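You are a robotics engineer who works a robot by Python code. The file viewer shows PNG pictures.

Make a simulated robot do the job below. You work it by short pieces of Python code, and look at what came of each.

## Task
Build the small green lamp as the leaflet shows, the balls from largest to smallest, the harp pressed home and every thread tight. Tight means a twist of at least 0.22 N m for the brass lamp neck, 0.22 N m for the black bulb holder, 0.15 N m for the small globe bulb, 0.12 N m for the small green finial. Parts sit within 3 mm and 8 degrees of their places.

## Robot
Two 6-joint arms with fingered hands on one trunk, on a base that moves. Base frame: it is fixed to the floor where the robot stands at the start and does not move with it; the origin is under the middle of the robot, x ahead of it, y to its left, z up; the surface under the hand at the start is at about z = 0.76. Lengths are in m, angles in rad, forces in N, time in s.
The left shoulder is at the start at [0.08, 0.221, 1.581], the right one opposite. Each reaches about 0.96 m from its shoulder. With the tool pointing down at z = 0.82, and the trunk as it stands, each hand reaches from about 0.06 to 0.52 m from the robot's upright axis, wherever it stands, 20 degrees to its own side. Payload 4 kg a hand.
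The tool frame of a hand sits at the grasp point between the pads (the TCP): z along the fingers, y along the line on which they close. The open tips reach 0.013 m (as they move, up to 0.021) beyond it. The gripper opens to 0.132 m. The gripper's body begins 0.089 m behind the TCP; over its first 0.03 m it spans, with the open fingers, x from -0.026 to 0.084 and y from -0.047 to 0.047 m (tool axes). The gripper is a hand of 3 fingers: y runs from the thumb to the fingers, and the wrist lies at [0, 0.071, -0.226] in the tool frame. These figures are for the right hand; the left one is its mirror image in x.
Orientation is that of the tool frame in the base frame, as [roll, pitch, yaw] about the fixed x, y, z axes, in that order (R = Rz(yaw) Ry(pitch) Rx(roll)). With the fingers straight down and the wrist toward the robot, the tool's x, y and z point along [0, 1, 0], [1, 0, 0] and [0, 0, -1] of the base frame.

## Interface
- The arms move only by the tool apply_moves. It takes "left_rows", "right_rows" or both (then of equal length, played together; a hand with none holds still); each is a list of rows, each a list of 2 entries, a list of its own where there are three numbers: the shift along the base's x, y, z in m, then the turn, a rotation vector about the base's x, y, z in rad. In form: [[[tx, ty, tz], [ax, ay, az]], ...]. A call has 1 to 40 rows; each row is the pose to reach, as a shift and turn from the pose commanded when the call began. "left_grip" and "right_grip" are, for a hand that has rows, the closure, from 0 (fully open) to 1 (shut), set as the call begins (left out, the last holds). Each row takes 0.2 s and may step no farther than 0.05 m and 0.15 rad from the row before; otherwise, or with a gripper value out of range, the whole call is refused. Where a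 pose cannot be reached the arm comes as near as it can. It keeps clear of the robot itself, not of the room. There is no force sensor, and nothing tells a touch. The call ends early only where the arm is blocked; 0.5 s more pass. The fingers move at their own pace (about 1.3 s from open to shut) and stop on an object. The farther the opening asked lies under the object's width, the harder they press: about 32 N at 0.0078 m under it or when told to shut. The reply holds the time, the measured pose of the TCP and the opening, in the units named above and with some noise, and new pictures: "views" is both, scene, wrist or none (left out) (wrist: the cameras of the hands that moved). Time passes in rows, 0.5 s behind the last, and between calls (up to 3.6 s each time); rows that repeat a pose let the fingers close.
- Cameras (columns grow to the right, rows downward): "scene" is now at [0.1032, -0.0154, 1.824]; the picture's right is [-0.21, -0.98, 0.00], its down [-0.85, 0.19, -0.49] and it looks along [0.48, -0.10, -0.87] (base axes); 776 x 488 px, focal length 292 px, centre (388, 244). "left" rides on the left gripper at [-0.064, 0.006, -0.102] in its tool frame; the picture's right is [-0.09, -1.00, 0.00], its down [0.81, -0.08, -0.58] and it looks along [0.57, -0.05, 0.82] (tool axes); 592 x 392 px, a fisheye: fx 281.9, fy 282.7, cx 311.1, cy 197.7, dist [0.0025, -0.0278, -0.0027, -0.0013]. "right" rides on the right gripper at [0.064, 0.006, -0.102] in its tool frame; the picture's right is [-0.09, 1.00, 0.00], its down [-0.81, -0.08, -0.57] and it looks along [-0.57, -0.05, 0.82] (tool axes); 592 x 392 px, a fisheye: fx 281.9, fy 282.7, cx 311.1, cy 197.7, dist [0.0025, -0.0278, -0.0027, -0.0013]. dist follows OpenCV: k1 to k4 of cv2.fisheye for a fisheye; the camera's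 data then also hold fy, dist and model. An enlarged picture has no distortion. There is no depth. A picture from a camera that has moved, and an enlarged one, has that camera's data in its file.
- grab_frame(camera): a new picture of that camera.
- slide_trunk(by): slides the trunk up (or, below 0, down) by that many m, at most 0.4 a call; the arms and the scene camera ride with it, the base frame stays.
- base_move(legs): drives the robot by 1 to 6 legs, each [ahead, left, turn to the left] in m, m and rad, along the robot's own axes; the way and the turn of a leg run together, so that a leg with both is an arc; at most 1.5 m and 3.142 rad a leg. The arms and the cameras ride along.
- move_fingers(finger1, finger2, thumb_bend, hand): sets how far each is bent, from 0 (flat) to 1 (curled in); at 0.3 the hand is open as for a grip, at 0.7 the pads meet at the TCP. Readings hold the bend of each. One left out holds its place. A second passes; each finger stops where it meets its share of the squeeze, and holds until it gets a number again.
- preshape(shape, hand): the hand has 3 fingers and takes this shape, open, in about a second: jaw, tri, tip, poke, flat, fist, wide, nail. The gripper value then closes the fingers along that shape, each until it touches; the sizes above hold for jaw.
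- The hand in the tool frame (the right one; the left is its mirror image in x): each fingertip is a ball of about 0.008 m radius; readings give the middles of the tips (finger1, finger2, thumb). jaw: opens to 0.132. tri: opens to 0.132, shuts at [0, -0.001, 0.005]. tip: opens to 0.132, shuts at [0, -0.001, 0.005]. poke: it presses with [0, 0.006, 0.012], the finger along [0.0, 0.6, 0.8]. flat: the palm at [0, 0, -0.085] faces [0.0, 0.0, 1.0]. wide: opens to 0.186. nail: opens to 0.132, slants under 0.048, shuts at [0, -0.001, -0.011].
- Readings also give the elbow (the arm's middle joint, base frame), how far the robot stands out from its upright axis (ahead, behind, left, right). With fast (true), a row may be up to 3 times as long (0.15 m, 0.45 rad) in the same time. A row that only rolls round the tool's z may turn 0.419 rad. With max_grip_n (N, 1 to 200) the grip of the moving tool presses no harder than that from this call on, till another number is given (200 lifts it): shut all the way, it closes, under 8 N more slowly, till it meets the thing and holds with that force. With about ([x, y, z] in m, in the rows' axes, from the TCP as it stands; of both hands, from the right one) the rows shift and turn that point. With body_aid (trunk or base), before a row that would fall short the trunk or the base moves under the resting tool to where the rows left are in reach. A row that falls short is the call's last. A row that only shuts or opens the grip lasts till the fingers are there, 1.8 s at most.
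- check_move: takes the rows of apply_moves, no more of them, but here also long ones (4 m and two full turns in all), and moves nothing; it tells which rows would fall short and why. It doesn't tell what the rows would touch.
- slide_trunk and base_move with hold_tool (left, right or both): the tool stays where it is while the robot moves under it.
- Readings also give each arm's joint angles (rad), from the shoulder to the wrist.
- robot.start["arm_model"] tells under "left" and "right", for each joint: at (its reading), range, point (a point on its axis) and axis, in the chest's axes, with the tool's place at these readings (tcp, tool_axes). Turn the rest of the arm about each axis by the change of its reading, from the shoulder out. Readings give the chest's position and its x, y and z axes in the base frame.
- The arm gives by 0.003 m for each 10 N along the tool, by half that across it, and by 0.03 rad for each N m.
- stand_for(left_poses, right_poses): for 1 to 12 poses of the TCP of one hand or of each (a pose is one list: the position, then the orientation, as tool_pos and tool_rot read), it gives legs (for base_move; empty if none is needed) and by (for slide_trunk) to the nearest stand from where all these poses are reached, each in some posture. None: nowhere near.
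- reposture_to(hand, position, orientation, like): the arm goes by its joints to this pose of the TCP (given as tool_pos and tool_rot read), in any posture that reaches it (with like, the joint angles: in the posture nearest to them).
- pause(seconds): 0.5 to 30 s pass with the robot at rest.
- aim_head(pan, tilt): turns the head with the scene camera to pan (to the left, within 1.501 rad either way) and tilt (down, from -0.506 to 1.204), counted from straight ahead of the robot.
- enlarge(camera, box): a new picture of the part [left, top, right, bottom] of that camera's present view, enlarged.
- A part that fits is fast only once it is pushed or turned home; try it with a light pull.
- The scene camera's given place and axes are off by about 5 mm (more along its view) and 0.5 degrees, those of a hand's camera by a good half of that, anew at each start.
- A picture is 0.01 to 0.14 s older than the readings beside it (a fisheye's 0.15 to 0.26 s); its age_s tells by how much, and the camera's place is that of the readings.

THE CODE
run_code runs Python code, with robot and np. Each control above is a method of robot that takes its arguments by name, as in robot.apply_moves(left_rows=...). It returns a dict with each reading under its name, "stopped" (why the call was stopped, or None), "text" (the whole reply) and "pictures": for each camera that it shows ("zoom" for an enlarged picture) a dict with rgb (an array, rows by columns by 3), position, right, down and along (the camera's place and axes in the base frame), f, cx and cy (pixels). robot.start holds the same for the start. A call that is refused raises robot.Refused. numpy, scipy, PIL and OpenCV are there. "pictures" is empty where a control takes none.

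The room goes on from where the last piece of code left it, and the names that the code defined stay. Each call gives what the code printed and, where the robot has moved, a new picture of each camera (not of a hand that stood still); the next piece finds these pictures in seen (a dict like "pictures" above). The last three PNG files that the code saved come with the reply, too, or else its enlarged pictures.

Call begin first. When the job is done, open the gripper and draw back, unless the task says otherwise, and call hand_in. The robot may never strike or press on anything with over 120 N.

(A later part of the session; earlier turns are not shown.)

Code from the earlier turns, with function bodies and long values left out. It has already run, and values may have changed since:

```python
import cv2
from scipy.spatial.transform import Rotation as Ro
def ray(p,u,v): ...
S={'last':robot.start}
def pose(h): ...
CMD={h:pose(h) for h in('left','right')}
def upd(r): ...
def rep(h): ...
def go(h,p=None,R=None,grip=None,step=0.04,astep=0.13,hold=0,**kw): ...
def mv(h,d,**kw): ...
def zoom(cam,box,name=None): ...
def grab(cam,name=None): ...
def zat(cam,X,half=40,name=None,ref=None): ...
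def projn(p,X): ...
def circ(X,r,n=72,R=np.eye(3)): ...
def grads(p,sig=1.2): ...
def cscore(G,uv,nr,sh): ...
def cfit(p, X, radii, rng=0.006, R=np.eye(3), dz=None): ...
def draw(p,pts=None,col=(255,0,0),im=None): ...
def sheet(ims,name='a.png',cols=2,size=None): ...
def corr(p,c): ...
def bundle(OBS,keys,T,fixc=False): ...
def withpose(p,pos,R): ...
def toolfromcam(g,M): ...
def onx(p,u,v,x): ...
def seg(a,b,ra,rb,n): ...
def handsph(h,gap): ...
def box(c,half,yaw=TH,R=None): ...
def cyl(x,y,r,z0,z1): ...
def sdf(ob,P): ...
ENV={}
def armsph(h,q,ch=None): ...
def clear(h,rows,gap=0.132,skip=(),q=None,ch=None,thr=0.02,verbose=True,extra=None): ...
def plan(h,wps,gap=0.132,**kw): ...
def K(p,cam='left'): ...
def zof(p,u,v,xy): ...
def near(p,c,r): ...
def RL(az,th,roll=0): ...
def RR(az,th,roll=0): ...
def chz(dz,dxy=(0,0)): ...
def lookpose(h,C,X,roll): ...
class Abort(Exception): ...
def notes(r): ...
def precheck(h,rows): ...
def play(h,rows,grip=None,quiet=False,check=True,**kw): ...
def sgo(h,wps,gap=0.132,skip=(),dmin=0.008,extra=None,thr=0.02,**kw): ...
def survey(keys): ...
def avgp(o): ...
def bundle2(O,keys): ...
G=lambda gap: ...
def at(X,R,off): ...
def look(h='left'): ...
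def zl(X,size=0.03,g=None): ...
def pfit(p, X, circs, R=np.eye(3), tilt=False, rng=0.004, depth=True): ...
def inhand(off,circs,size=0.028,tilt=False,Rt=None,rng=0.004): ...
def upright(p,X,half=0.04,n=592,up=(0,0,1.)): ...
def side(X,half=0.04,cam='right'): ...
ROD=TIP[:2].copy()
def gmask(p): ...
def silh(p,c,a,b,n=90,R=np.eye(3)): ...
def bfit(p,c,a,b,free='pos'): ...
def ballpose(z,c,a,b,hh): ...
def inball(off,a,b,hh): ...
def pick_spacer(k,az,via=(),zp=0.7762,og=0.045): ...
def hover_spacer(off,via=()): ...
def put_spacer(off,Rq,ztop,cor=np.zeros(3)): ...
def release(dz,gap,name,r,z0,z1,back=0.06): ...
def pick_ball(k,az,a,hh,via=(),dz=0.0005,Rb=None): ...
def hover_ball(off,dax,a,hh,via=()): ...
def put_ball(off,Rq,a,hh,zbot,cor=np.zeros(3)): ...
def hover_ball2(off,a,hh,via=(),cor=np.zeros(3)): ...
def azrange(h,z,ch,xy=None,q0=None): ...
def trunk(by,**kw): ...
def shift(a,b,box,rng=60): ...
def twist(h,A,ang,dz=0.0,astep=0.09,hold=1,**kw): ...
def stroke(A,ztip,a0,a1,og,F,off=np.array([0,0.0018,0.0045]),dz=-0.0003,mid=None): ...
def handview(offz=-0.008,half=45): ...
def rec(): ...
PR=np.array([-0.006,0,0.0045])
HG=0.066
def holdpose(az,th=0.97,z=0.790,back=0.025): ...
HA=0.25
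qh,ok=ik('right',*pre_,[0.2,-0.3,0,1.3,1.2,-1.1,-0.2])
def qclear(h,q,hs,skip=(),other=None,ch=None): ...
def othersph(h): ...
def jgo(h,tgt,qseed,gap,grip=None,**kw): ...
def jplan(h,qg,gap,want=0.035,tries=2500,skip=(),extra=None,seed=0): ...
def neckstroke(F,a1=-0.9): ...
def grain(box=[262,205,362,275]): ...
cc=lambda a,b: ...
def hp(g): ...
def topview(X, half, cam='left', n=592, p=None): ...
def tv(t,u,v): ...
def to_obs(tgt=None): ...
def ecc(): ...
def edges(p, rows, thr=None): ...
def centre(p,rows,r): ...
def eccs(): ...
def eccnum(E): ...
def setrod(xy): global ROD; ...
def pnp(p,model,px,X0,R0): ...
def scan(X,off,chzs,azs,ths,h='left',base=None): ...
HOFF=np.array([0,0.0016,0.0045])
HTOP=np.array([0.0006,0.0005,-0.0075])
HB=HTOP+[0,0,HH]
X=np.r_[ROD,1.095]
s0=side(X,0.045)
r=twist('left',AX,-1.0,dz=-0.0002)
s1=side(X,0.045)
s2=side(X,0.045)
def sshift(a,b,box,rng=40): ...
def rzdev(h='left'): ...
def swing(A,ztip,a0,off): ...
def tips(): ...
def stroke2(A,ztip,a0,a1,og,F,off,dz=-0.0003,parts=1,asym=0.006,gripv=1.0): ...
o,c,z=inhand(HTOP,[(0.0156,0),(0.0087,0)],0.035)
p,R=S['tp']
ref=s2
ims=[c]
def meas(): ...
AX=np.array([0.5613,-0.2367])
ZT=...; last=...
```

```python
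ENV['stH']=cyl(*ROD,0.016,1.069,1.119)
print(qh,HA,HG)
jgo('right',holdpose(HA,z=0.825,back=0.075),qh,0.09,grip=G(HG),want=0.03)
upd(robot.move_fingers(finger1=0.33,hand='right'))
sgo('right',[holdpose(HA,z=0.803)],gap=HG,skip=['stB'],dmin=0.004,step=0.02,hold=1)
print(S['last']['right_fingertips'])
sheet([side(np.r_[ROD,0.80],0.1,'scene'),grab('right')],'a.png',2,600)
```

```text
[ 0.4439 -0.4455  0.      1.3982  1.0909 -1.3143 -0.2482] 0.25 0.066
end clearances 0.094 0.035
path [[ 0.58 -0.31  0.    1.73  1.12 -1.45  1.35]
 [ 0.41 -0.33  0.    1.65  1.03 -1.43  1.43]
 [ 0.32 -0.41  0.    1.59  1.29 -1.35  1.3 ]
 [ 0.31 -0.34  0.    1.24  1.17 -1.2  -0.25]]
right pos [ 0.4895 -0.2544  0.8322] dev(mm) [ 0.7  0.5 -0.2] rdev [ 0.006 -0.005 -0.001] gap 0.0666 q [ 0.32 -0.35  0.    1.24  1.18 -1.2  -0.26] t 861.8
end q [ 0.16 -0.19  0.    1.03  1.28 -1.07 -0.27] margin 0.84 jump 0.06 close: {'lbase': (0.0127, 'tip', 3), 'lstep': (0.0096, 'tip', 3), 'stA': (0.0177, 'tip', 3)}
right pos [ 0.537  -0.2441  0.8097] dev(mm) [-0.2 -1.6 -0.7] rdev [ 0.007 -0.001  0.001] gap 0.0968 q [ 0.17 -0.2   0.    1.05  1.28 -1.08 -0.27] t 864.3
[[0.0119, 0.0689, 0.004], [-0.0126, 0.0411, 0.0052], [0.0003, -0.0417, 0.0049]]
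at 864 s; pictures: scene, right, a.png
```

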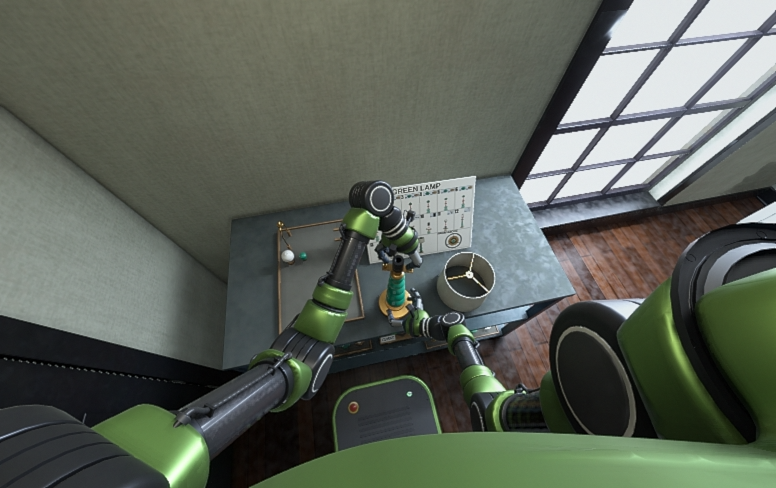

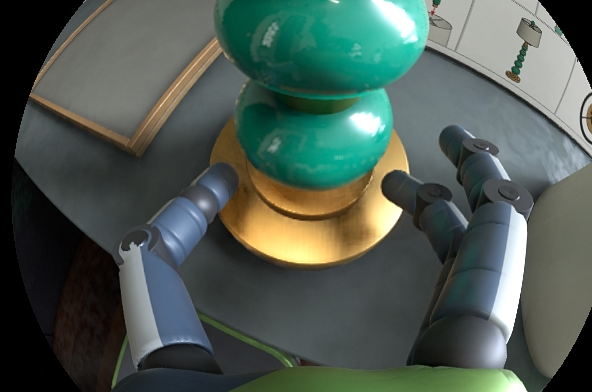

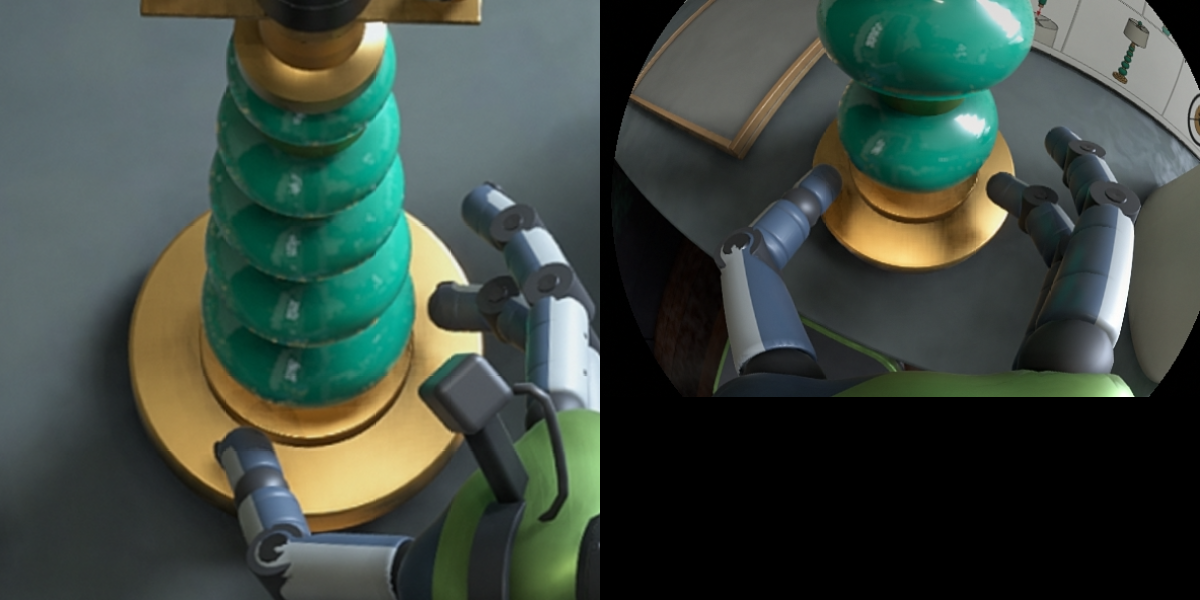

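```python
def press_base(zs=(0.792,0.788,0.784)):
    R=RR(HA,0.97,-np.arctan(0.012/(HG+0.016))+0.012)
    for z in zs:
        go('right',*at(np.r_[ROD-0.025*np.array([np.cos(HA),np.sin(HA)]),z],R,PR),step=0.004,hold=1)
        p,Rr=pose('right'); print('   tips z',np.round([(p+Rr@t)[2] for t in np.array(S['last']['right_fingertips'])],4))
press_base()
def saddle_view(zc=1.0865):
    return topview(np.r_[ROD,zc],0.055,'scene',p=K(zat('scene',np.r_[ROD,zc],33),'scene'))
v0=saddle_view()
sheet([v0,grab('right')],'a.png',2,600)
```

```text
right pos [ 0.5366 -0.2433  0.7999] dev(mm) [-0.7 -0.7  0.5] rdev [-0.002 -0.004 -0.005] gap 0.0968 q [ 0.16 -0.18  0.    0.98  1.31 -1.05 -0.31] t 865.3
   tips z [0.8152 0.7913 0.7927]
right pos [ 0.5373 -0.2426  0.7973] dev(mm) [0.  0.  1.9] rdev [ 0.002 -0.008 -0.003] gap 0.0968 q [ 0.16 -0.16  0.    0.95  1.32 -1.06 -0.33] t 866.1
   tips z [0.8125 0.7886 0.7901]
right pos [ 0.5373 -0.2424  0.7968] dev(mm) [0.  0.2 5.4] rdev [ 0.011 -0.012 -0.   ] gap 0.0965 q [ 0.17 -0.15  0.    0.93  1.33 -1.06 -0.35] t 866.8
   tips z [0.8115 0.7886 0.7899]
at 867 s; pictures: scene, right, a.png
```

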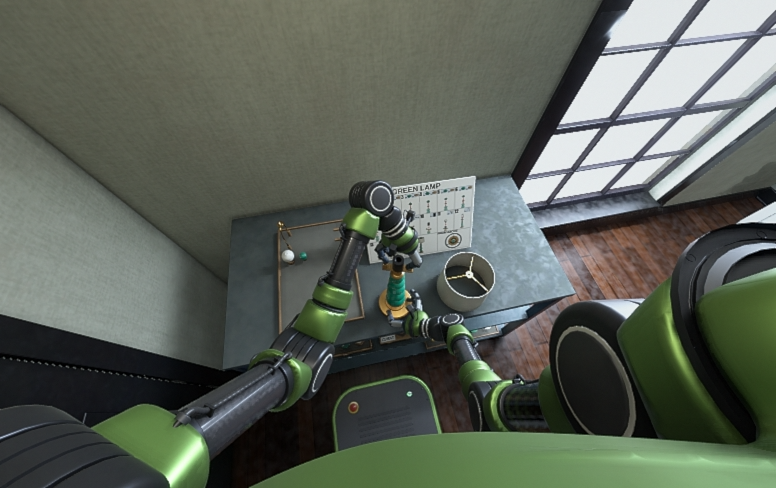

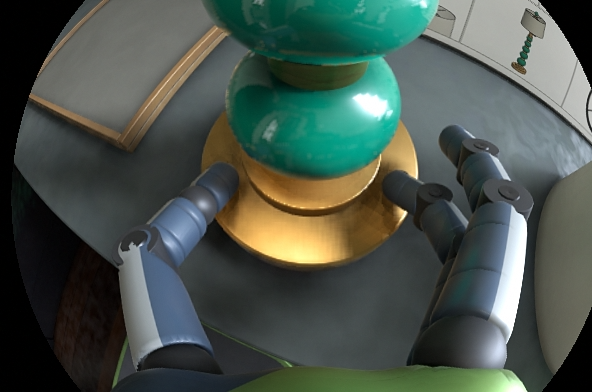

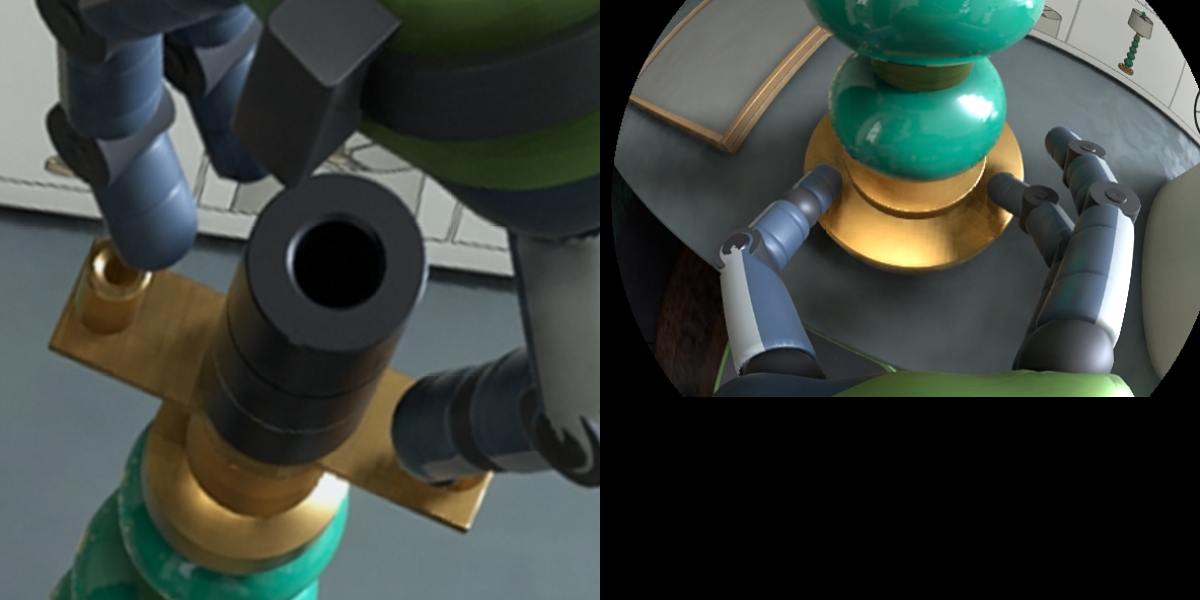

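```python
def sang():
    v=saddle_view(); a,sa=sshift(v0,v,(38,315,105,370),60); b,sb=sshift(v0,v,(425,497,485,535),60)
    P0=np.array([50,343.]); P1=np.array([461,523.]); d0=P1-P0; d1=P1+b-P0-a
    ang=-(np.arctan2(d1[1],d1[0])-np.arctan2(d0[1],d0[0])); print('   saddle turned %.1f deg'%np.degrees(ang),'shift mm',np.round((a+b)/2*0.11/592*1000,1),sa,sb); return v,ang
ims=[]
for i in range(4):
    stroke2(AX,ZT,0.45,-0.8,0.045,10,HOFF,parts=3); v,ang=sang(); ims.append(v); ZT-=0.0002
    if abs(ang)>0.06: break
sheet(ims,'a.png',2,500)
```

```text
tips y [ 18.4  22.  -19.8] [ 18.4  20.9 -20.8] x [-12.1  11.7   0.5] dev [-0.1 -0.7  1.2] rz [np.float64(0.0013), np.float64(0.0007), np.float64(-0.0056)] open -0.0056
   saddle turned -0.1 deg shift mm [-0.1  0. ] 0.99 0.95
tips y [ 19.7  19.7 -21.8] [ 18.4  19.5 -21.8] x [-12.1  11.9  -0.3] dev [ 0.8 -1.3  1.5] rz [np.float64(-0.0017), np.float64(-0.0023), np.float64(-0.0036)] open -0.0036
   saddle turned -0.0 deg shift mm [ 0. -0.] 0.99 0.95
tips y [ 20.2  20.2 -21.3] [ 19.4  20.2 -20.7] x [-11.5  11.2   0. ] dev [ 0.3 -0.8  0.8] rz [np.float64(0.0023), np.float64(-0.0013), np.float64(0.0004)] open -0.0006
   saddle turned -0.0 deg shift mm [ 0.1 -0.2] 0.99 0.96
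tips y [ 19.1  20.2 -20.7] [ 19.9  19.8 -22.1] x [-11.9  12.1   0. ] dev [ 0.6 -0.5  1.2] rz [np.float64(0.0003), np.float64(-0.0023), np.float64(-0.0016)] open -0.0016
   saddle turned -0.0 deg shift mm [-0. -0.] 0.99 0.95
at 910 s; pictures: scene, a.png
```

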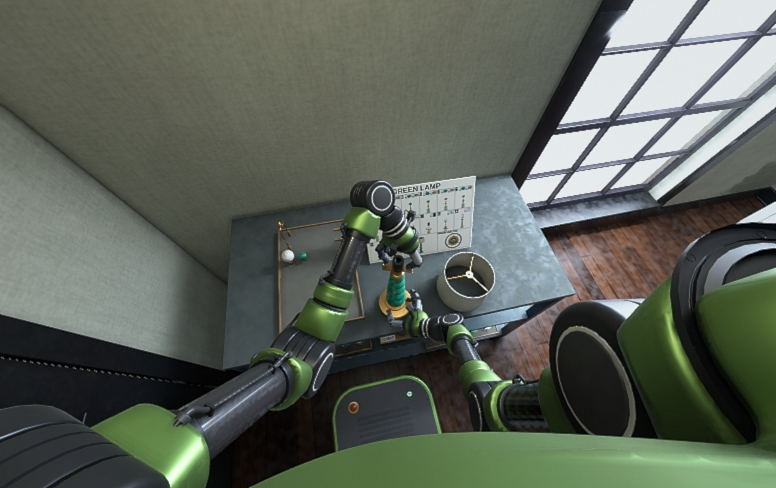

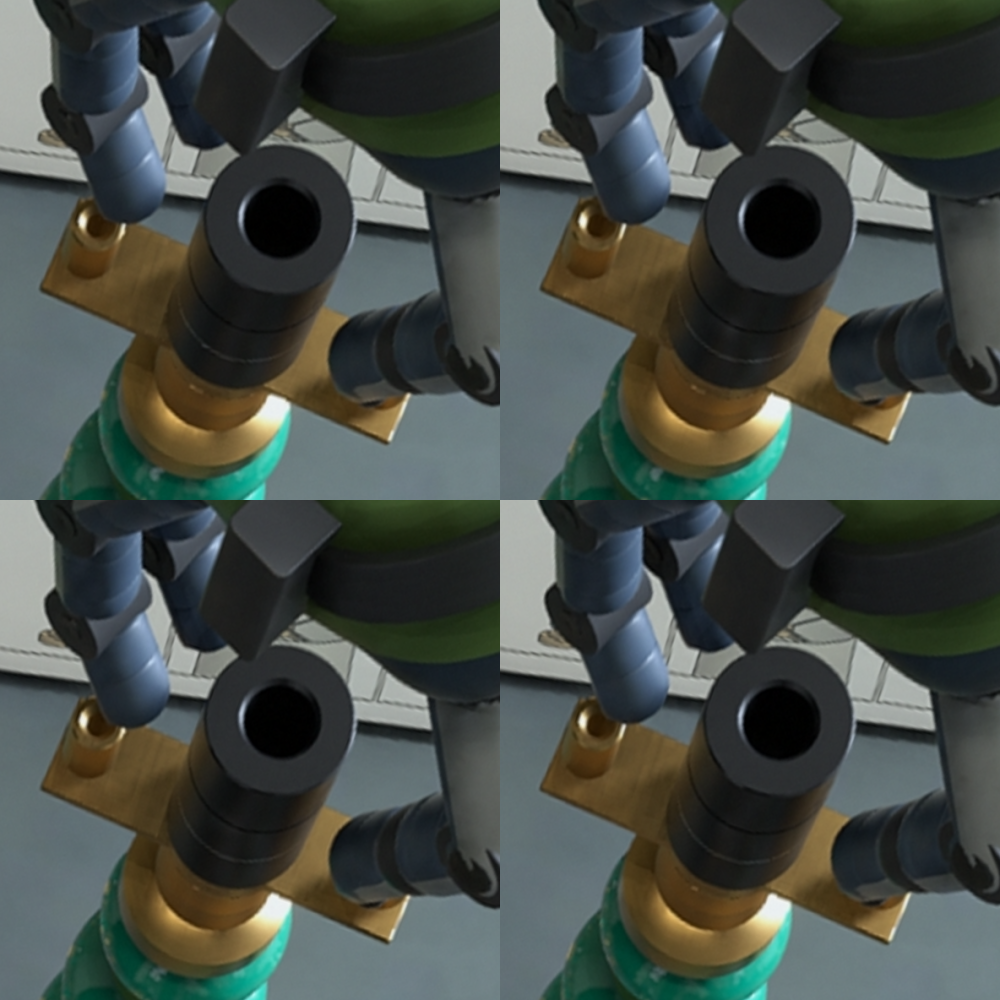

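```python
print(ZT); ims=[]
for i in range(4):
    stroke2(AX,ZT,0.45,-0.8,0.045,10,HOFF,parts=3); v,ang=sang(); ims.append(v); ZT-=0.0001
    if abs(ang)>0.015: break
sheet(ims[-1:]+[zl(np.r_[ROD,1.08],0.045)],'a.png',2,600)
```

```text
1.1038000000000006
tips y [ 18.9  19.2 -20.7] [ 18.9  19.2 -20.7] x [-11.6  12.1  -0.4] dev [ 0.6 -1.2  1.1] rz [np.float64(0.0043), np.float64(0.0037), np.float64(0.0004)] open -0.0026
   saddle turned -0.0 deg shift mm [ 0. -0.] 0.99 0.95
tips y [ 18.9  21.6 -19.2] [ 18.9  20.4 -19.2] x [-12.4  12.1  -0.2] dev [-0.6 -0.2  0.9] rz [np.float64(0.0013), np.float64(0.0017), np.float64(0.0014)] open -0.0026
   saddle turned -0.0 deg shift mm [-0.1 -0. ] 0.98 0.95
tips y [ 21.3  19.3 -20.6] [ 20.3  18.4 -21.4] x [-12.6  11.6   0.2] dev [-1.1  0.4  0.2] rz [np.float64(0.0063), np.float64(0.0007), np.float64(0.0084)] open 0.0004
   saddle turned -1.0 deg shift mm [-0.4 -0.1] 0.99 0.94
at 942 s; pictures: scene, a.png
```

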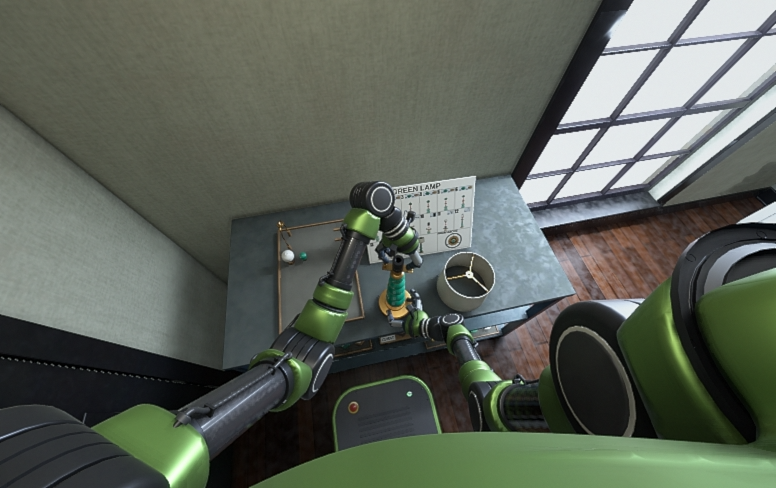

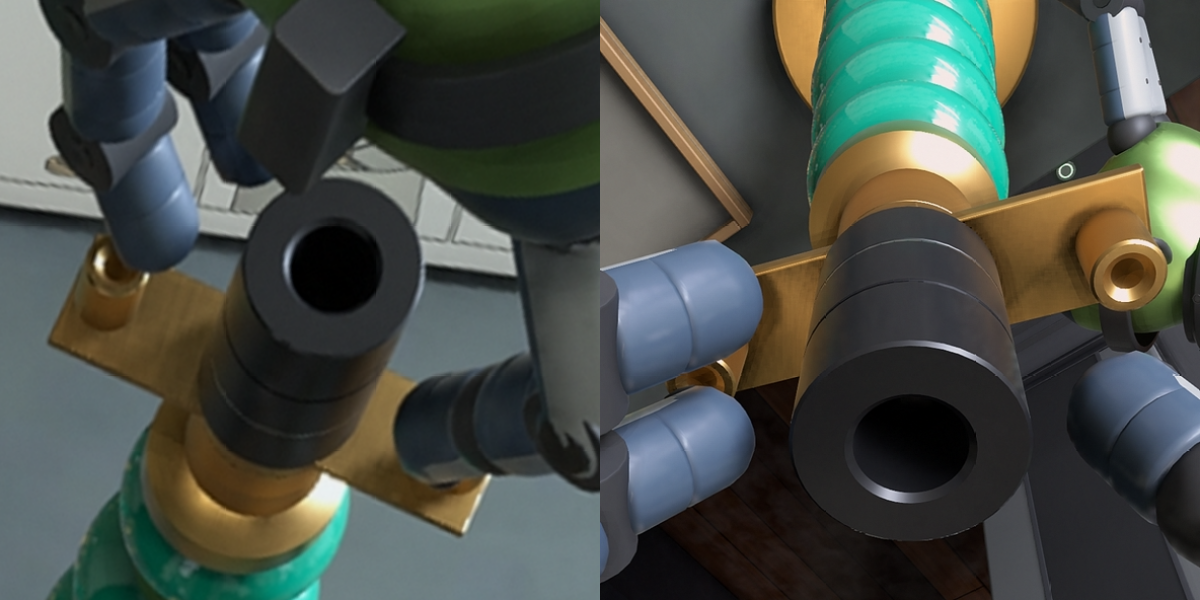

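```python
stroke2(AX,ZT,0.3,-0.6,0.045,18,HOFF,parts=4,dz=0); v,ang=sang()
sheet([v,zl(np.r_[ROD,1.08],0.045)],'a.png',2,600)
```

```text
tips y [ 20.3  19.5 -21. ] [ 17.7  16.7 -17.4] x [-12.3  12.    1.3] dev [-0.5  0.3  1. ] rz [np.float64(-0.0024)] open -0.0034
Traceback (most recent call last):
  File "code144", line 1, in <module>
    stroke2(AX,ZT,0.3,-0.6,0.045,18,HOFF,parts=4,dz=0); v,ang=sang()
    ~~~~~~~^^^^^^^^^^^^^^^^^^^^^^^^^^^^^^^^^^^^^^^^^^^
  File "code138", line 24, in stroke2
    if bad: raise Abort('part left the centre of the grip')
            ^^^^^^^^^^^^^^^^^^^^^^^^^^^^^^^^^^^^^^^^^^^^^^^
Abort: part left the centre of the grip
at 948 s; pictures: scene, left
```

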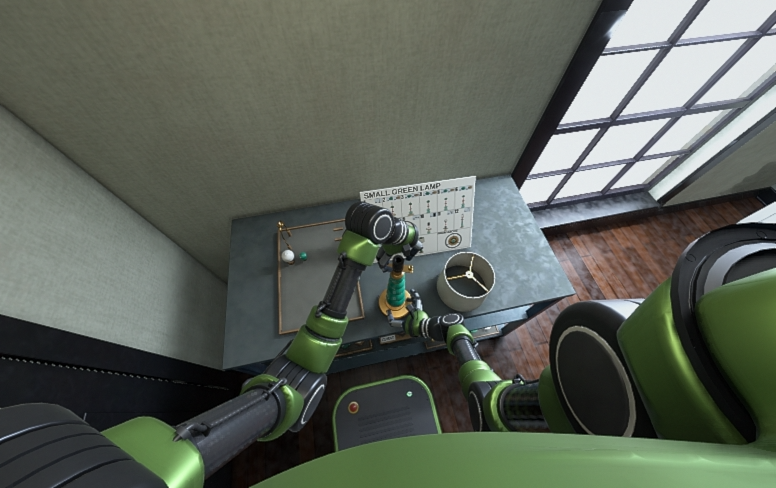

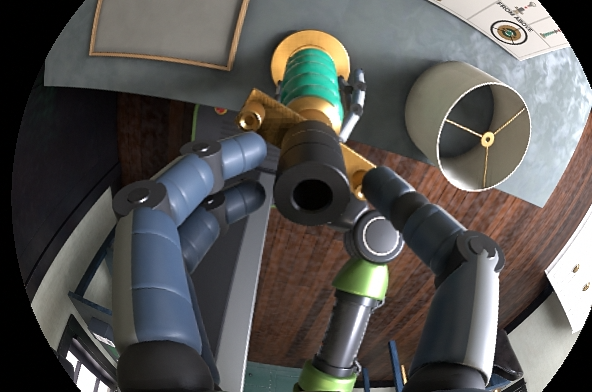

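```python
swing(AX,ZT,0.3,HOFF)
ims=[handview()]
for k in range(4):
    r=go('left',grip=1.0,hold=3,max_grip_n=18,quiet=True,check=False); print(r['t'],np.round(tips()*1000,1).tolist(),r['left_bend'],r['left_finger_gap'],round(rzdev(),4))
    if k in(0,3): ims.append(handview())
sheet(ims,'a.png',3,460)
```

```text
951.1 [[-11.6, 18.5, 5.2], [11.9, 19.9, 5.1], [0.4, -20.6, 4.5]] [0.63, 0.63, 0.62] 0.024 0.0006
952.0 [[-11.6, 18.5, 5.2], [11.9, 19.9, 5.1], [0.4, -20.6, 4.5]] [0.63, 0.63, 0.62] 0.024 0.0006
952.9 [[-11.6, 18.5, 5.2], [11.9, 19.9, 5.1], [0.4, -20.6, 4.5]] [0.63, 0.63, 0.62] 0.024 0.0006
953.9 [[-11.6, 18.5, 5.2], [11.9, 19.9, 5.1], [0.4, -20.6, 4.5]] [0.63, 0.63, 0.62] 0.0238 0.0006
at 954 s; pictures: scene, left, a.png
```

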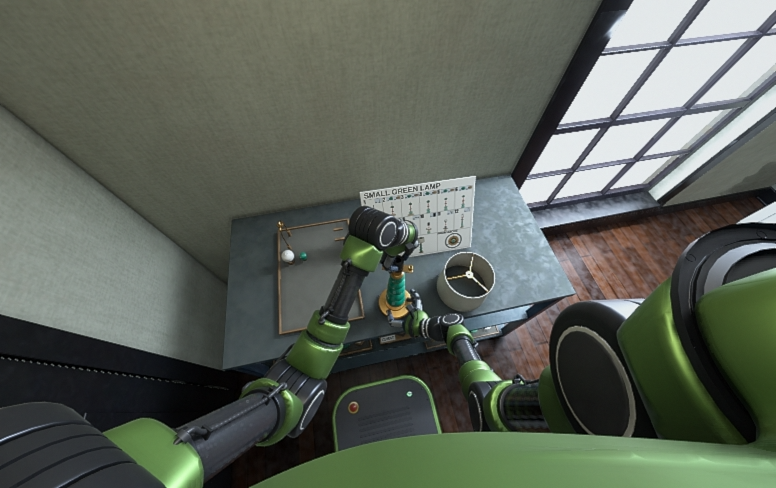

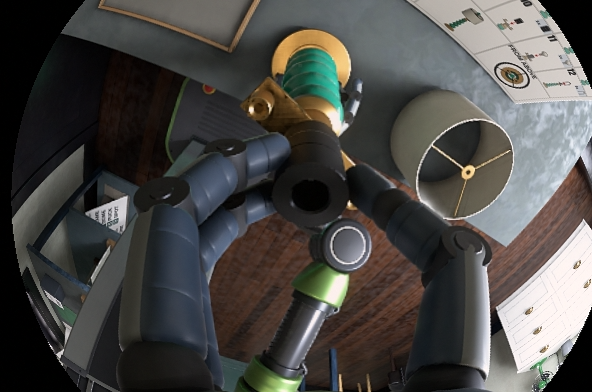

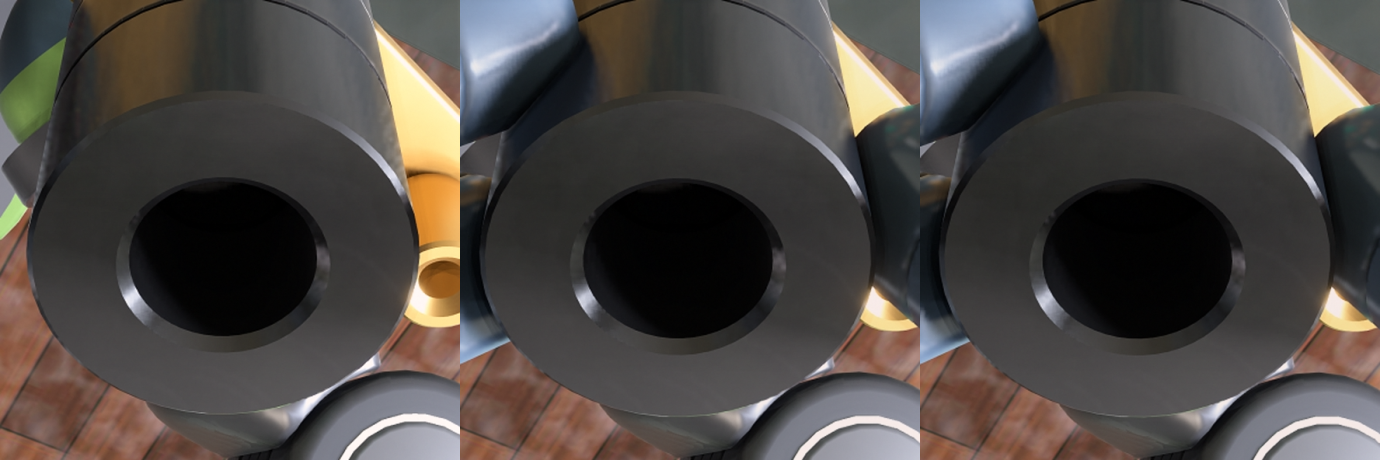

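```python
def steps(A,n,da,dz=0,lim=0.02,pics=True,asym=0.008):
    ims=[]
    for k in range(n):
        twist('left',A,da,dz=dz,quiet=True,hold=1); f=tips(); p,R=pose('left'); rv=Ro.from_matrix(R@CMD['left'][1].T).as_rotvec()
        az=np.arctan2(-CMD['left'][1][1,0],-CMD['left'][1][0,0])
        print('az %.2f'%az,'y',np.round(f[:,1]*1000,1),'x',np.round(f[:,0]*1000,1),'z',np.round(f[:,2]*1000,1),'rdev',np.round(rv,4),'dev',np.round((p-CMD['left'][0])*1000,1))
        if pics: ims.append(zoom('left',[313-75,180-75,313+75,180+75]))
        if abs(f[0,1]-f[1,1])>asym or rv[2]>lim: break
    return ims
go('left',grip=G(0.0205),hold=2,max_grip_n=18,quiet=True,check=False); print(tips(),S['last']['left_finger_gap'])
ims=[zoom('left',[313-75,180-75,313+75,180+75])]+steps(AX,5,-0.1)
sheet(ims,'a.png',3,460)
```

```text
[[-0.0116  0.0185  0.0052]
 [ 0.0119  0.0199  0.0051]
 [ 0.0004 -0.0206  0.0045]] 0.0236
az 0.20 y [ 18.1  17.7 -17.8] x [-12.6  11.8   0.3] z [4.7 3.7 2.8] rdev [0.0035 0.0007 0.0056] dev [-0.5 -0.4  0.7]
az 0.10 y [ 18.1  17.  -17.8] x [-12.6  12.1   0.3] z [4.7 5.3 2.8] rdev [ 0.0037 -0.0006  0.0056] dev [-0.7 -0.   0.9]
az -0.00 y [ 17.4  17.1 -17.8] x [-12.   12.    0.3] z [4.9 4.1 2.8] rdev [-0.0016  0.003   0.0016] dev [-0.4  0.2  1. ]
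az -0.10 y [ 17.4  16.4 -17.8] x [-12.   12.5   0.3] z [4.9 5.1 2.8] rdev [-0.0001  0.005   0.0044] dev [-0.3  0.6  0.8]
az -0.20 y [ 17.4  17.3 -17.8] x [-12.   12.4   0.3] z [4.9 5.2 2.8] rdev [0.0037 0.0054 0.0014] dev [0.2 0.2 1.6]
at 961 s; pictures: scene, left, a.png
```

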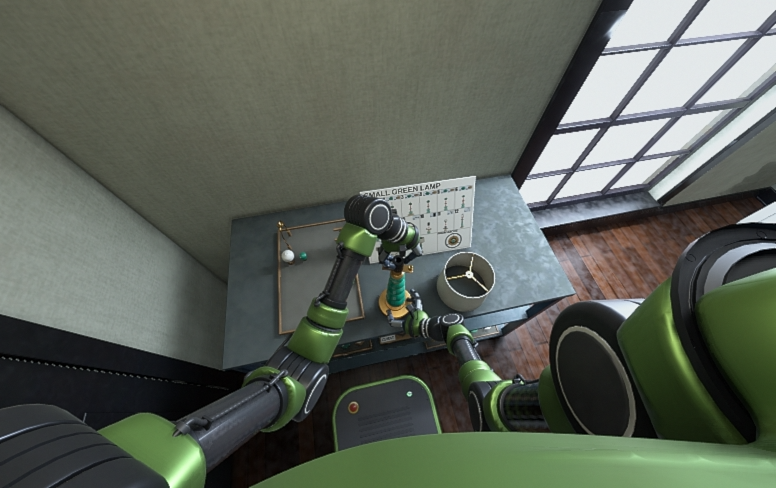

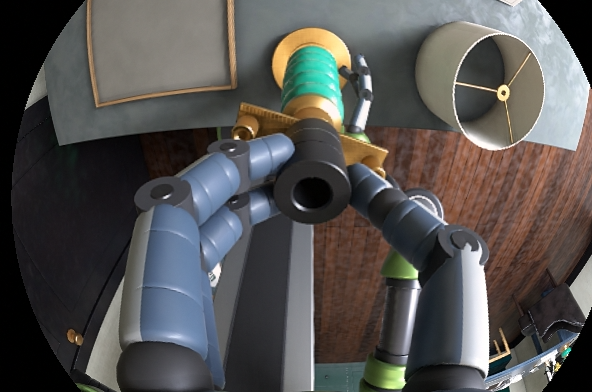

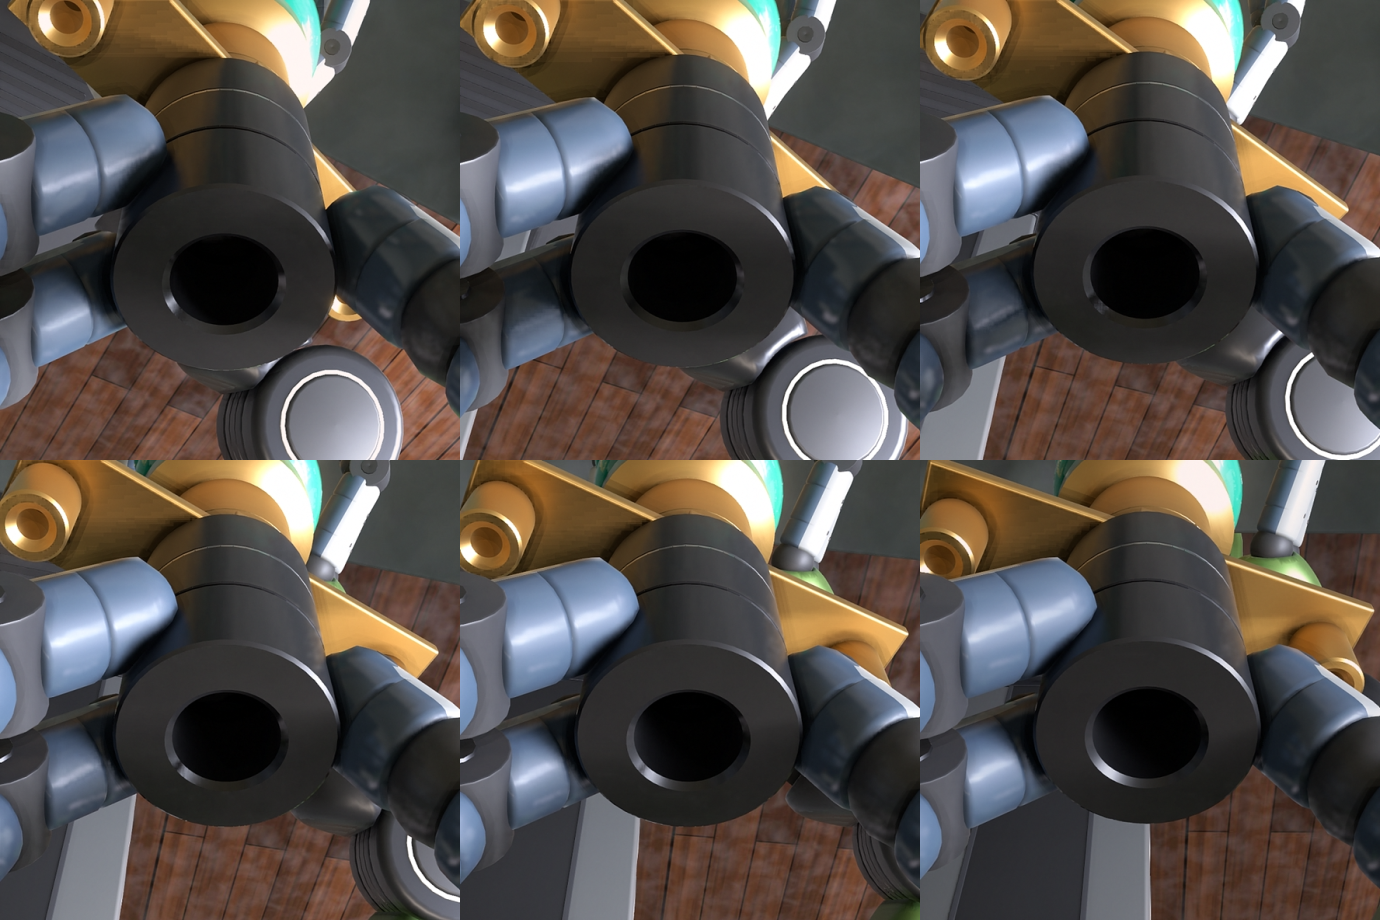

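```python
def boost(im,s1=1.2,s2=9,k=14):
    g=cv2.cvtColor(np.asarray(im).astype(np.uint8),cv2.COLOR_RGB2GRAY).astype(np.float32); d=cv2.GaussianBlur(g,(0,0),s1)-cv2.GaussianBlur(g,(0,0),s2)
    return np.repeat(np.clip(128+k*d,0,255).astype(np.uint8)[...,None],3,2)
def htop(n=2):
    o,c,z=inhand(HTOP,[(0.0156,0),(0.0087,0)],0.018); p,R=S['tp']; Xt=p+R@o
    return topview(Xt,0.0175,p=z),Xt
t0,Xt=htop(); print(Xt)
steps(AX,3,-0.1,pics=False)
t1,Xt=htop()
sheet([t0,t1,boost(t0['rgb']),boost(t1['rgb'])],'a.png',2,592)
```

```text
inhand [-0.0007  0.0009 -0.0072] axis [0. 0. 1.] score 0.44
[ 0.5618 -0.2371  1.1164]
az -0.30 y [ 17.4  17.3 -20.2] x [-12.   12.4   0.2] z [4.9 5.2 4.2] rdev [-0.0014 -0.0027  0.0084] dev [0.5 0.4 1.7]
az -0.40 y [ 17.6  19.  -19.2] x [-11.9  12.4   0.1] z [3.5 4.9 3.1] rdev [ 0.002  -0.0019  0.0074] dev [ 2.  -0.9  0.9]
az -0.50 y [ 17.6  18.9 -19.4] x [-11.9  11.6   0.8] z [3.5 5.  4.3] rdev [ 0.0005 -0.0025  0.0114] dev [ 2.4 -1.3  0.9]
inhand [ 0.0009  0.001  -0.0076] axis [0. 0. 1.] score 0.438
at 964 s; pictures: scene, left, a.png
```

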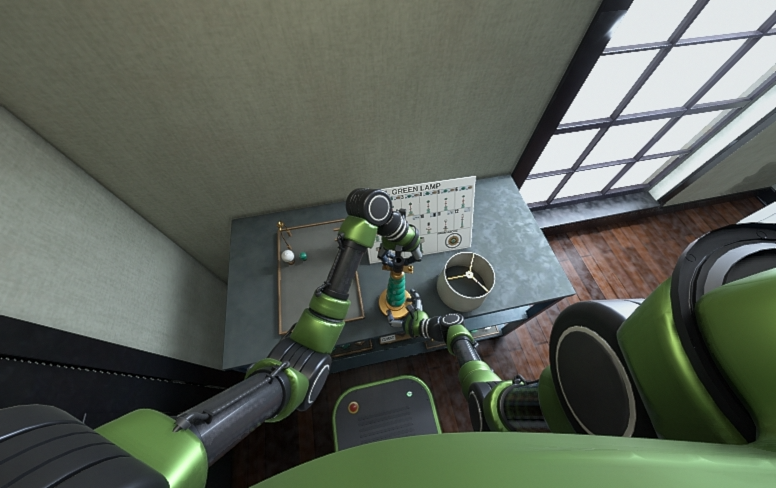

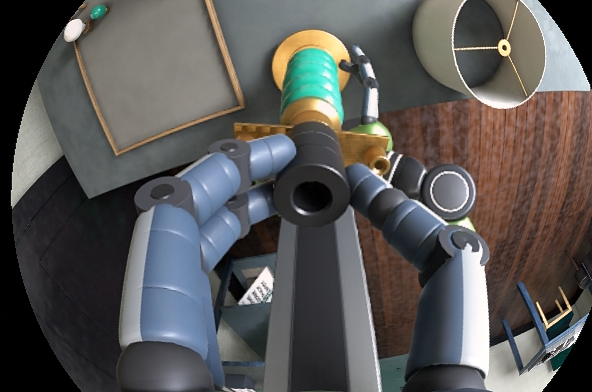

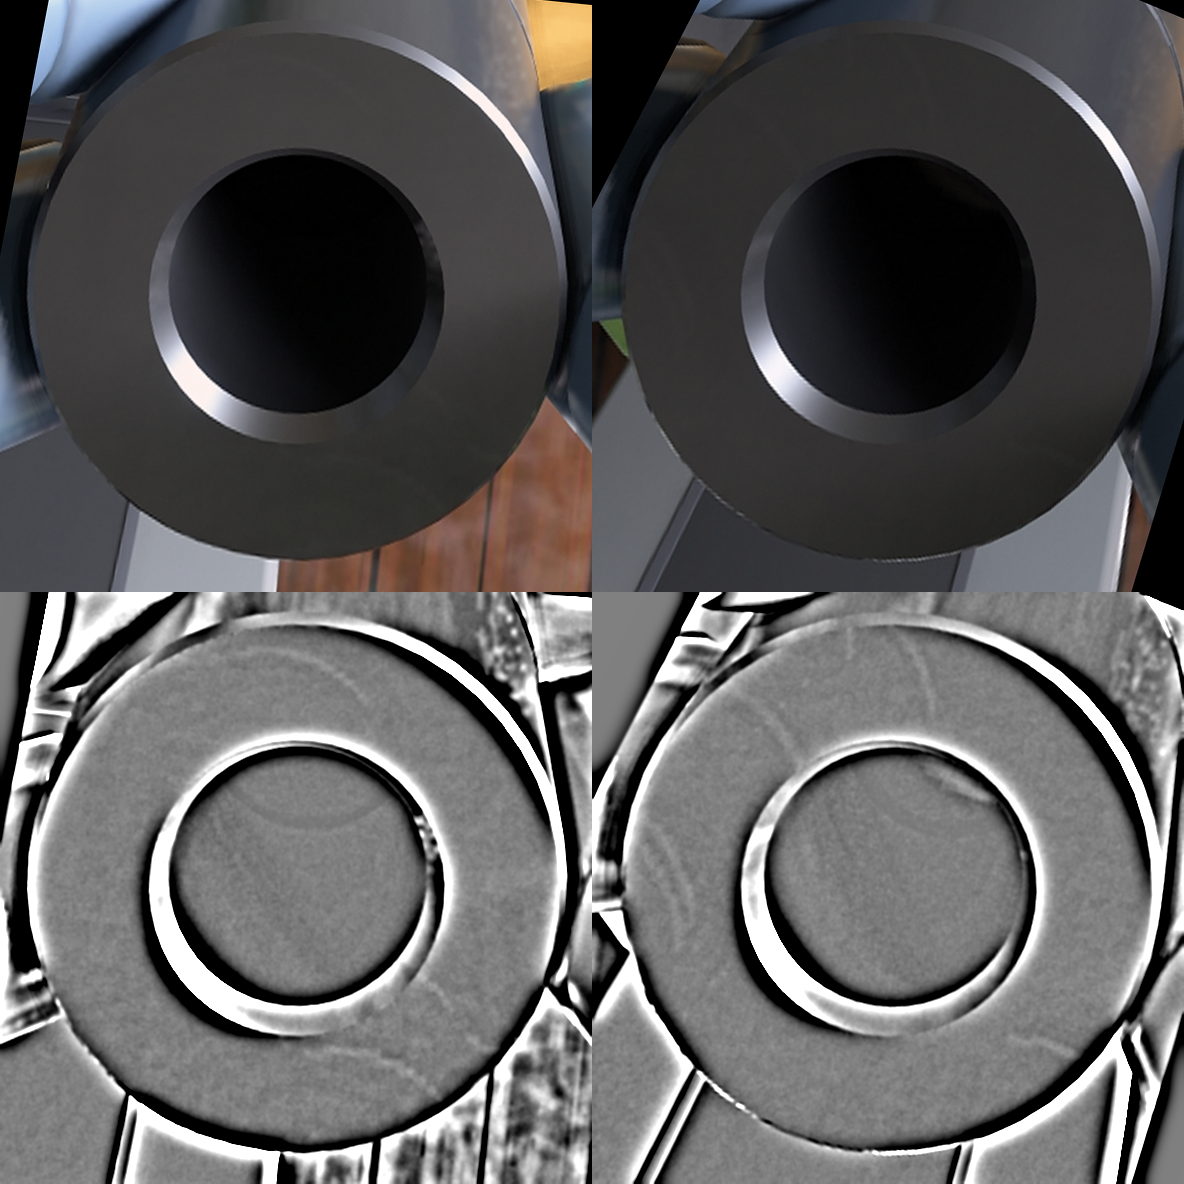

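```python
def relrot(g0,g1,box=None):
    # rigid camera motion between two fisheye frames, from far features (rotation only + small translation ignored)
    a=cv2.cvtColor(np.asarray(g0['rgb']),cv2.COLOR_RGB2GRAY); b=cv2.cvtColor(np.asarray(g1['rgb']),cv2.COLOR_RGB2GRAY)
    m=np.zeros_like(a); m[20:380,40:560]=255; m[115:,90:530]=0; m[:,235:400]=0; m[270:385,275:400]=255
    P=cv2.goodFeaturesToTrack(a,200,0.02,6,mask=m); Q,st,_=cv2.calcOpticalFlowPyrLK(a,b,P,None,winSize=(15,15),maxLevel=2); k=st[:,0]==1
    A=np.array([ray(g0,*u[0])[1] for u in P[k]]); B=np.array([ray(g0,*u[0])[1] for u in Q[k]]); w=np.ones(len(A))
    for it in range(5):
        Rr,_=Ro.align_vectors(A,B,weights=w); e=np.linalg.norm(Rr.apply(B)-A,axis=1); w=1/(1+(e/0.0015)**2)
    return Rr.as_rotvec(),len(A),np.median(e)
steps(AX,3,-0.1,pics=False)
t2,_=htop(); g0=grab('left'); r0=rzdev()
go('left',grip=G(0.045),hold=3,quiet=True,check=False); g1=grab('left'); print('rz',r0,rzdev(),'cam',relrot(g0,g1))
t3,_=htop(); v,ang=sang()
sheet([boost(t2['rgb']),boost(t3['rgb']),v],'a.png',3,460)
```

```text
az -0.60 y [ 17.6  18.9 -19.4] x [-11.9  11.6   0.8] z [3.5 5.  4.3] rdev [-0.0017 -0.0036  0.0124] dev [ 0.2 -1.   2.3]
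az -0.70 y [ 17.6  18.9 -19.4] x [-11.9  11.6   0.8] z [3.5 5.  4.3] rdev [-0.0005  0.0004  0.0104] dev [ 0.5 -1.8  0.8]
az -0.80 y [ 17.6  18.9 -19.4] x [-11.9  11.6   0.1] z [3.5 5.  3.9] rdev [-0.004  -0.0031  0.0064] dev [-0.7 -1.9  1.1]
inhand [ 0.0009  0.0008 -0.0075] axis [0. 0. 1.] score 0.468
rz 0.006405851240029015 0.0004064571123895045 cam (array([ 0.0018,  0.0016, -0.0136]), 101, np.float64(0.002153120084257515))
inhand [-0.0012 -0.0002 -0.0079] axis [0. 0. 1.] score 0.464
   saddle turned -2.8 deg shift mm [-0.   0.8] 0.96 0.93
at 968 s; pictures: scene, left, a.png
```

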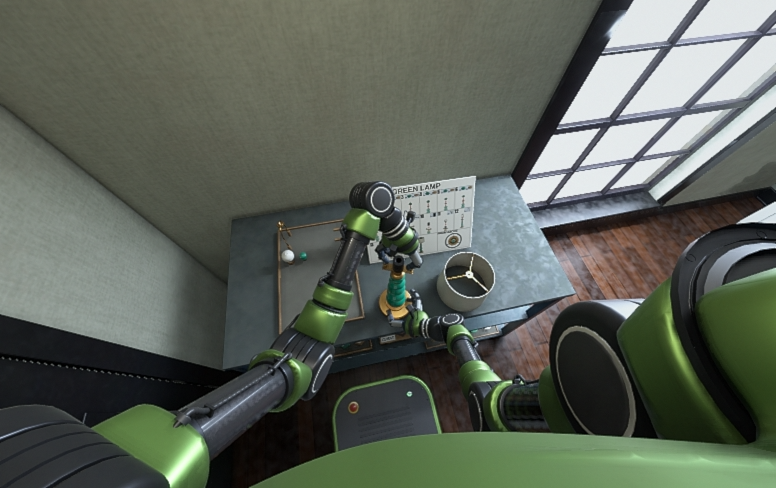

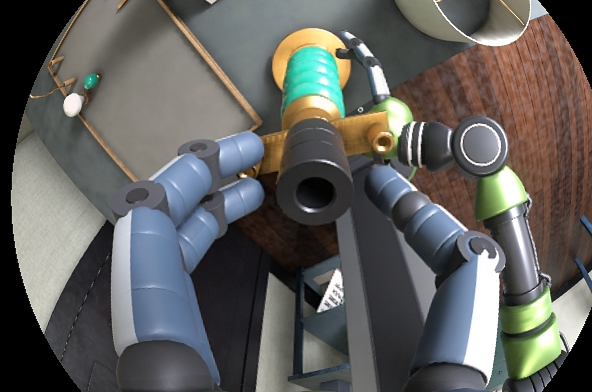

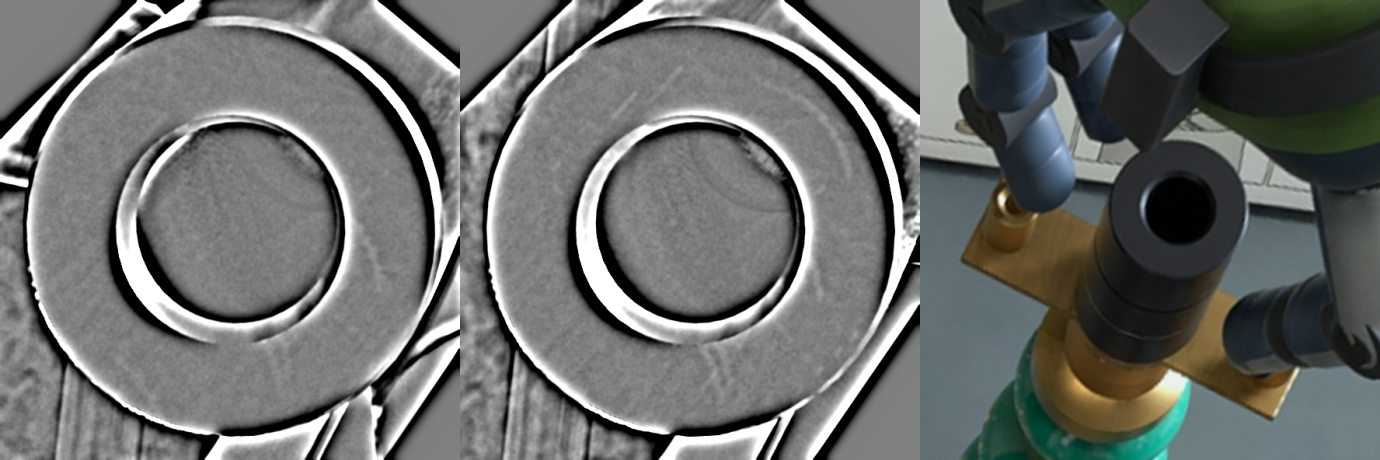

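```python
from scipy.optimize import least_squares
def relpose(g0,g1,mask=None):
    a=cv2.cvtColor(np.asarray(g0['rgb']),cv2.COLOR_RGB2GRAY); b=cv2.cvtColor(np.asarray(g1['rgb']),cv2.COLOR_RGB2GRAY)
    m=np.zeros_like(a); m[8:385,45:570]=255; m[120:,90:530]=0; m[60:,225:400]=0; m[275:385,265:400]=255
    if mask is not None: m=mask
    P=cv2.goodFeaturesToTrack(a,300,0.01,5,mask=m); Q,st,_=cv2.calcOpticalFlowPyrLK(a,b,P,None,winSize=(15,15),maxLevel=2); k=st[:,0]==1
    A=np.array([ray(g0,*u[0])[1] for u in P[k]]); B=np.array([ray(g0,*u[0])[1] for u in Q[k]]); C=np.array(g0['position'])
    dz=np.minimum(A[:,2],-0.05); t=(0.77-C[2])/dz; Xp=C+A*t[:,None]; on=sdf(ENV['table'],np.c_[Xp[:,:2],0*t+0.7])<0.01; t=np.where(on,t,np.minimum(2.0,(0.1-C[2])/dz)); Xr=A*t[:,None]
    def f(x):
        d=Xr-x[3:]; d/=np.linalg.norm(d,axis=1)[:,None]; return np.r_[(Ro.from_rotvec(x[:3]).apply(B)-d).ravel(),x[3:]*0.3]
    s=least_squares(f,np.zeros(6),loss='cauchy',f_scale=0.0006); return np.round(s.x[:3],4),np.round(s.x[3:]*1000,1),len(A),int(on.sum()),round(float(np.median(np.abs(s.fun))),5)
print('previous',relpose(g0,g1))
swing(AX,ZT,0.3,HOFF)
go('left',grip=G(0.0185),hold=4,max_grip_n=30,quiet=True,check=False); print(np.round(tips()*1000,1).tolist(),rzdev())
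steps(AX,7,-0.1,pics=False,lim=0.02)
g0=grab('left'); r0=rzdev(); h0=zoom('left',[313-75,180-75,313+75,180+75])
go('left',grip=G(0.045),hold=3,quiet=True,check=False); g1=grab('left'); print('rz',r0,rzdev(),'cam',relpose(g0,g1))
v=saddle_view(); rep('right'); sheet([h0,v],'a.png',2,592)
```

```text
previous (array([ 0.0005,  0.0003, -0.0135]), array([-1.3,  1.4, -0.4]), 232, 84, 0.00036)
[[-11.7, 16.8, 4.5], [12.1, 20.8, 5.1], [0.5, -20.2, 2.9]] 0.0025920599960991327
az 0.20 y [ 16.8  19.7 -20.2] x [-11.7  12.3   0.5] z [4.5 5.  2.9] rdev [-0.0024  0.0036  0.0086] dev [ 1.1 -1.1 -0.3]
az 0.10 y [ 16.8  19.7 -20.2] x [-11.7  12.3   0.5] z [4.5 5.  2.9] rdev [0.0045 0.0015 0.0136] dev [ 0.8 -1.2 -0.3]
az -0.00 y [ 16.8  19.7 -20.2] x [-11.7  12.3   0.5] z [4.5 5.  2.9] rdev [-0.0006  0.003   0.0086] dev [1.6 0.1 1.2]
az -0.10 y [ 16.8  19.7 -20.2] x [-11.7  12.3   0.5] z [4.5 5.  2.9] rdev [ 0.0026 -0.0002  0.0164] dev [ 1.9 -0.4  1.2]
az -0.20 y [ 16.8  19.7 -20.2] x [-11.7  12.3   0.5] z [4.5 5.  2.9] rdev [-0.0043  0.0019  0.0134] dev [ 1.2 -1.8 -0.6]
az -0.30 y [ 16.8  19.7 -20.2] x [-11.7  12.3   0.5] z [4.5 5.  2.9] rdev [-0.0009 -0.0008  0.0184] dev [ 1.2 -2.1 -0.5]
az -0.40 y [ 16.8  19.7 -20.2] x [-11.7  11.4   0.5] z [4.5 5.1 2.9] rdev [ 0.0002 -0.0012  0.0184] dev [-0.1 -0.9  0.2]
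rz 0.018407640664252448 -0.000592653257815341 cam (array([ 0.0015,  0.0002, -0.0392]), array([-2. , -1.3,  1.7]), 193, 92, 0.00083)
right pos [ 0.5378 -0.2437  0.7982] dev(mm) [ 0.5 -1.1  6.8] rdev [ 0.011 -0.013 -0.005] gap 0.0972 q [ 0.17 -0.16  0.    0.93  1.34 -1.06 -0.35] t 982.2
at 982 s; pictures: scene, left, a.png
```

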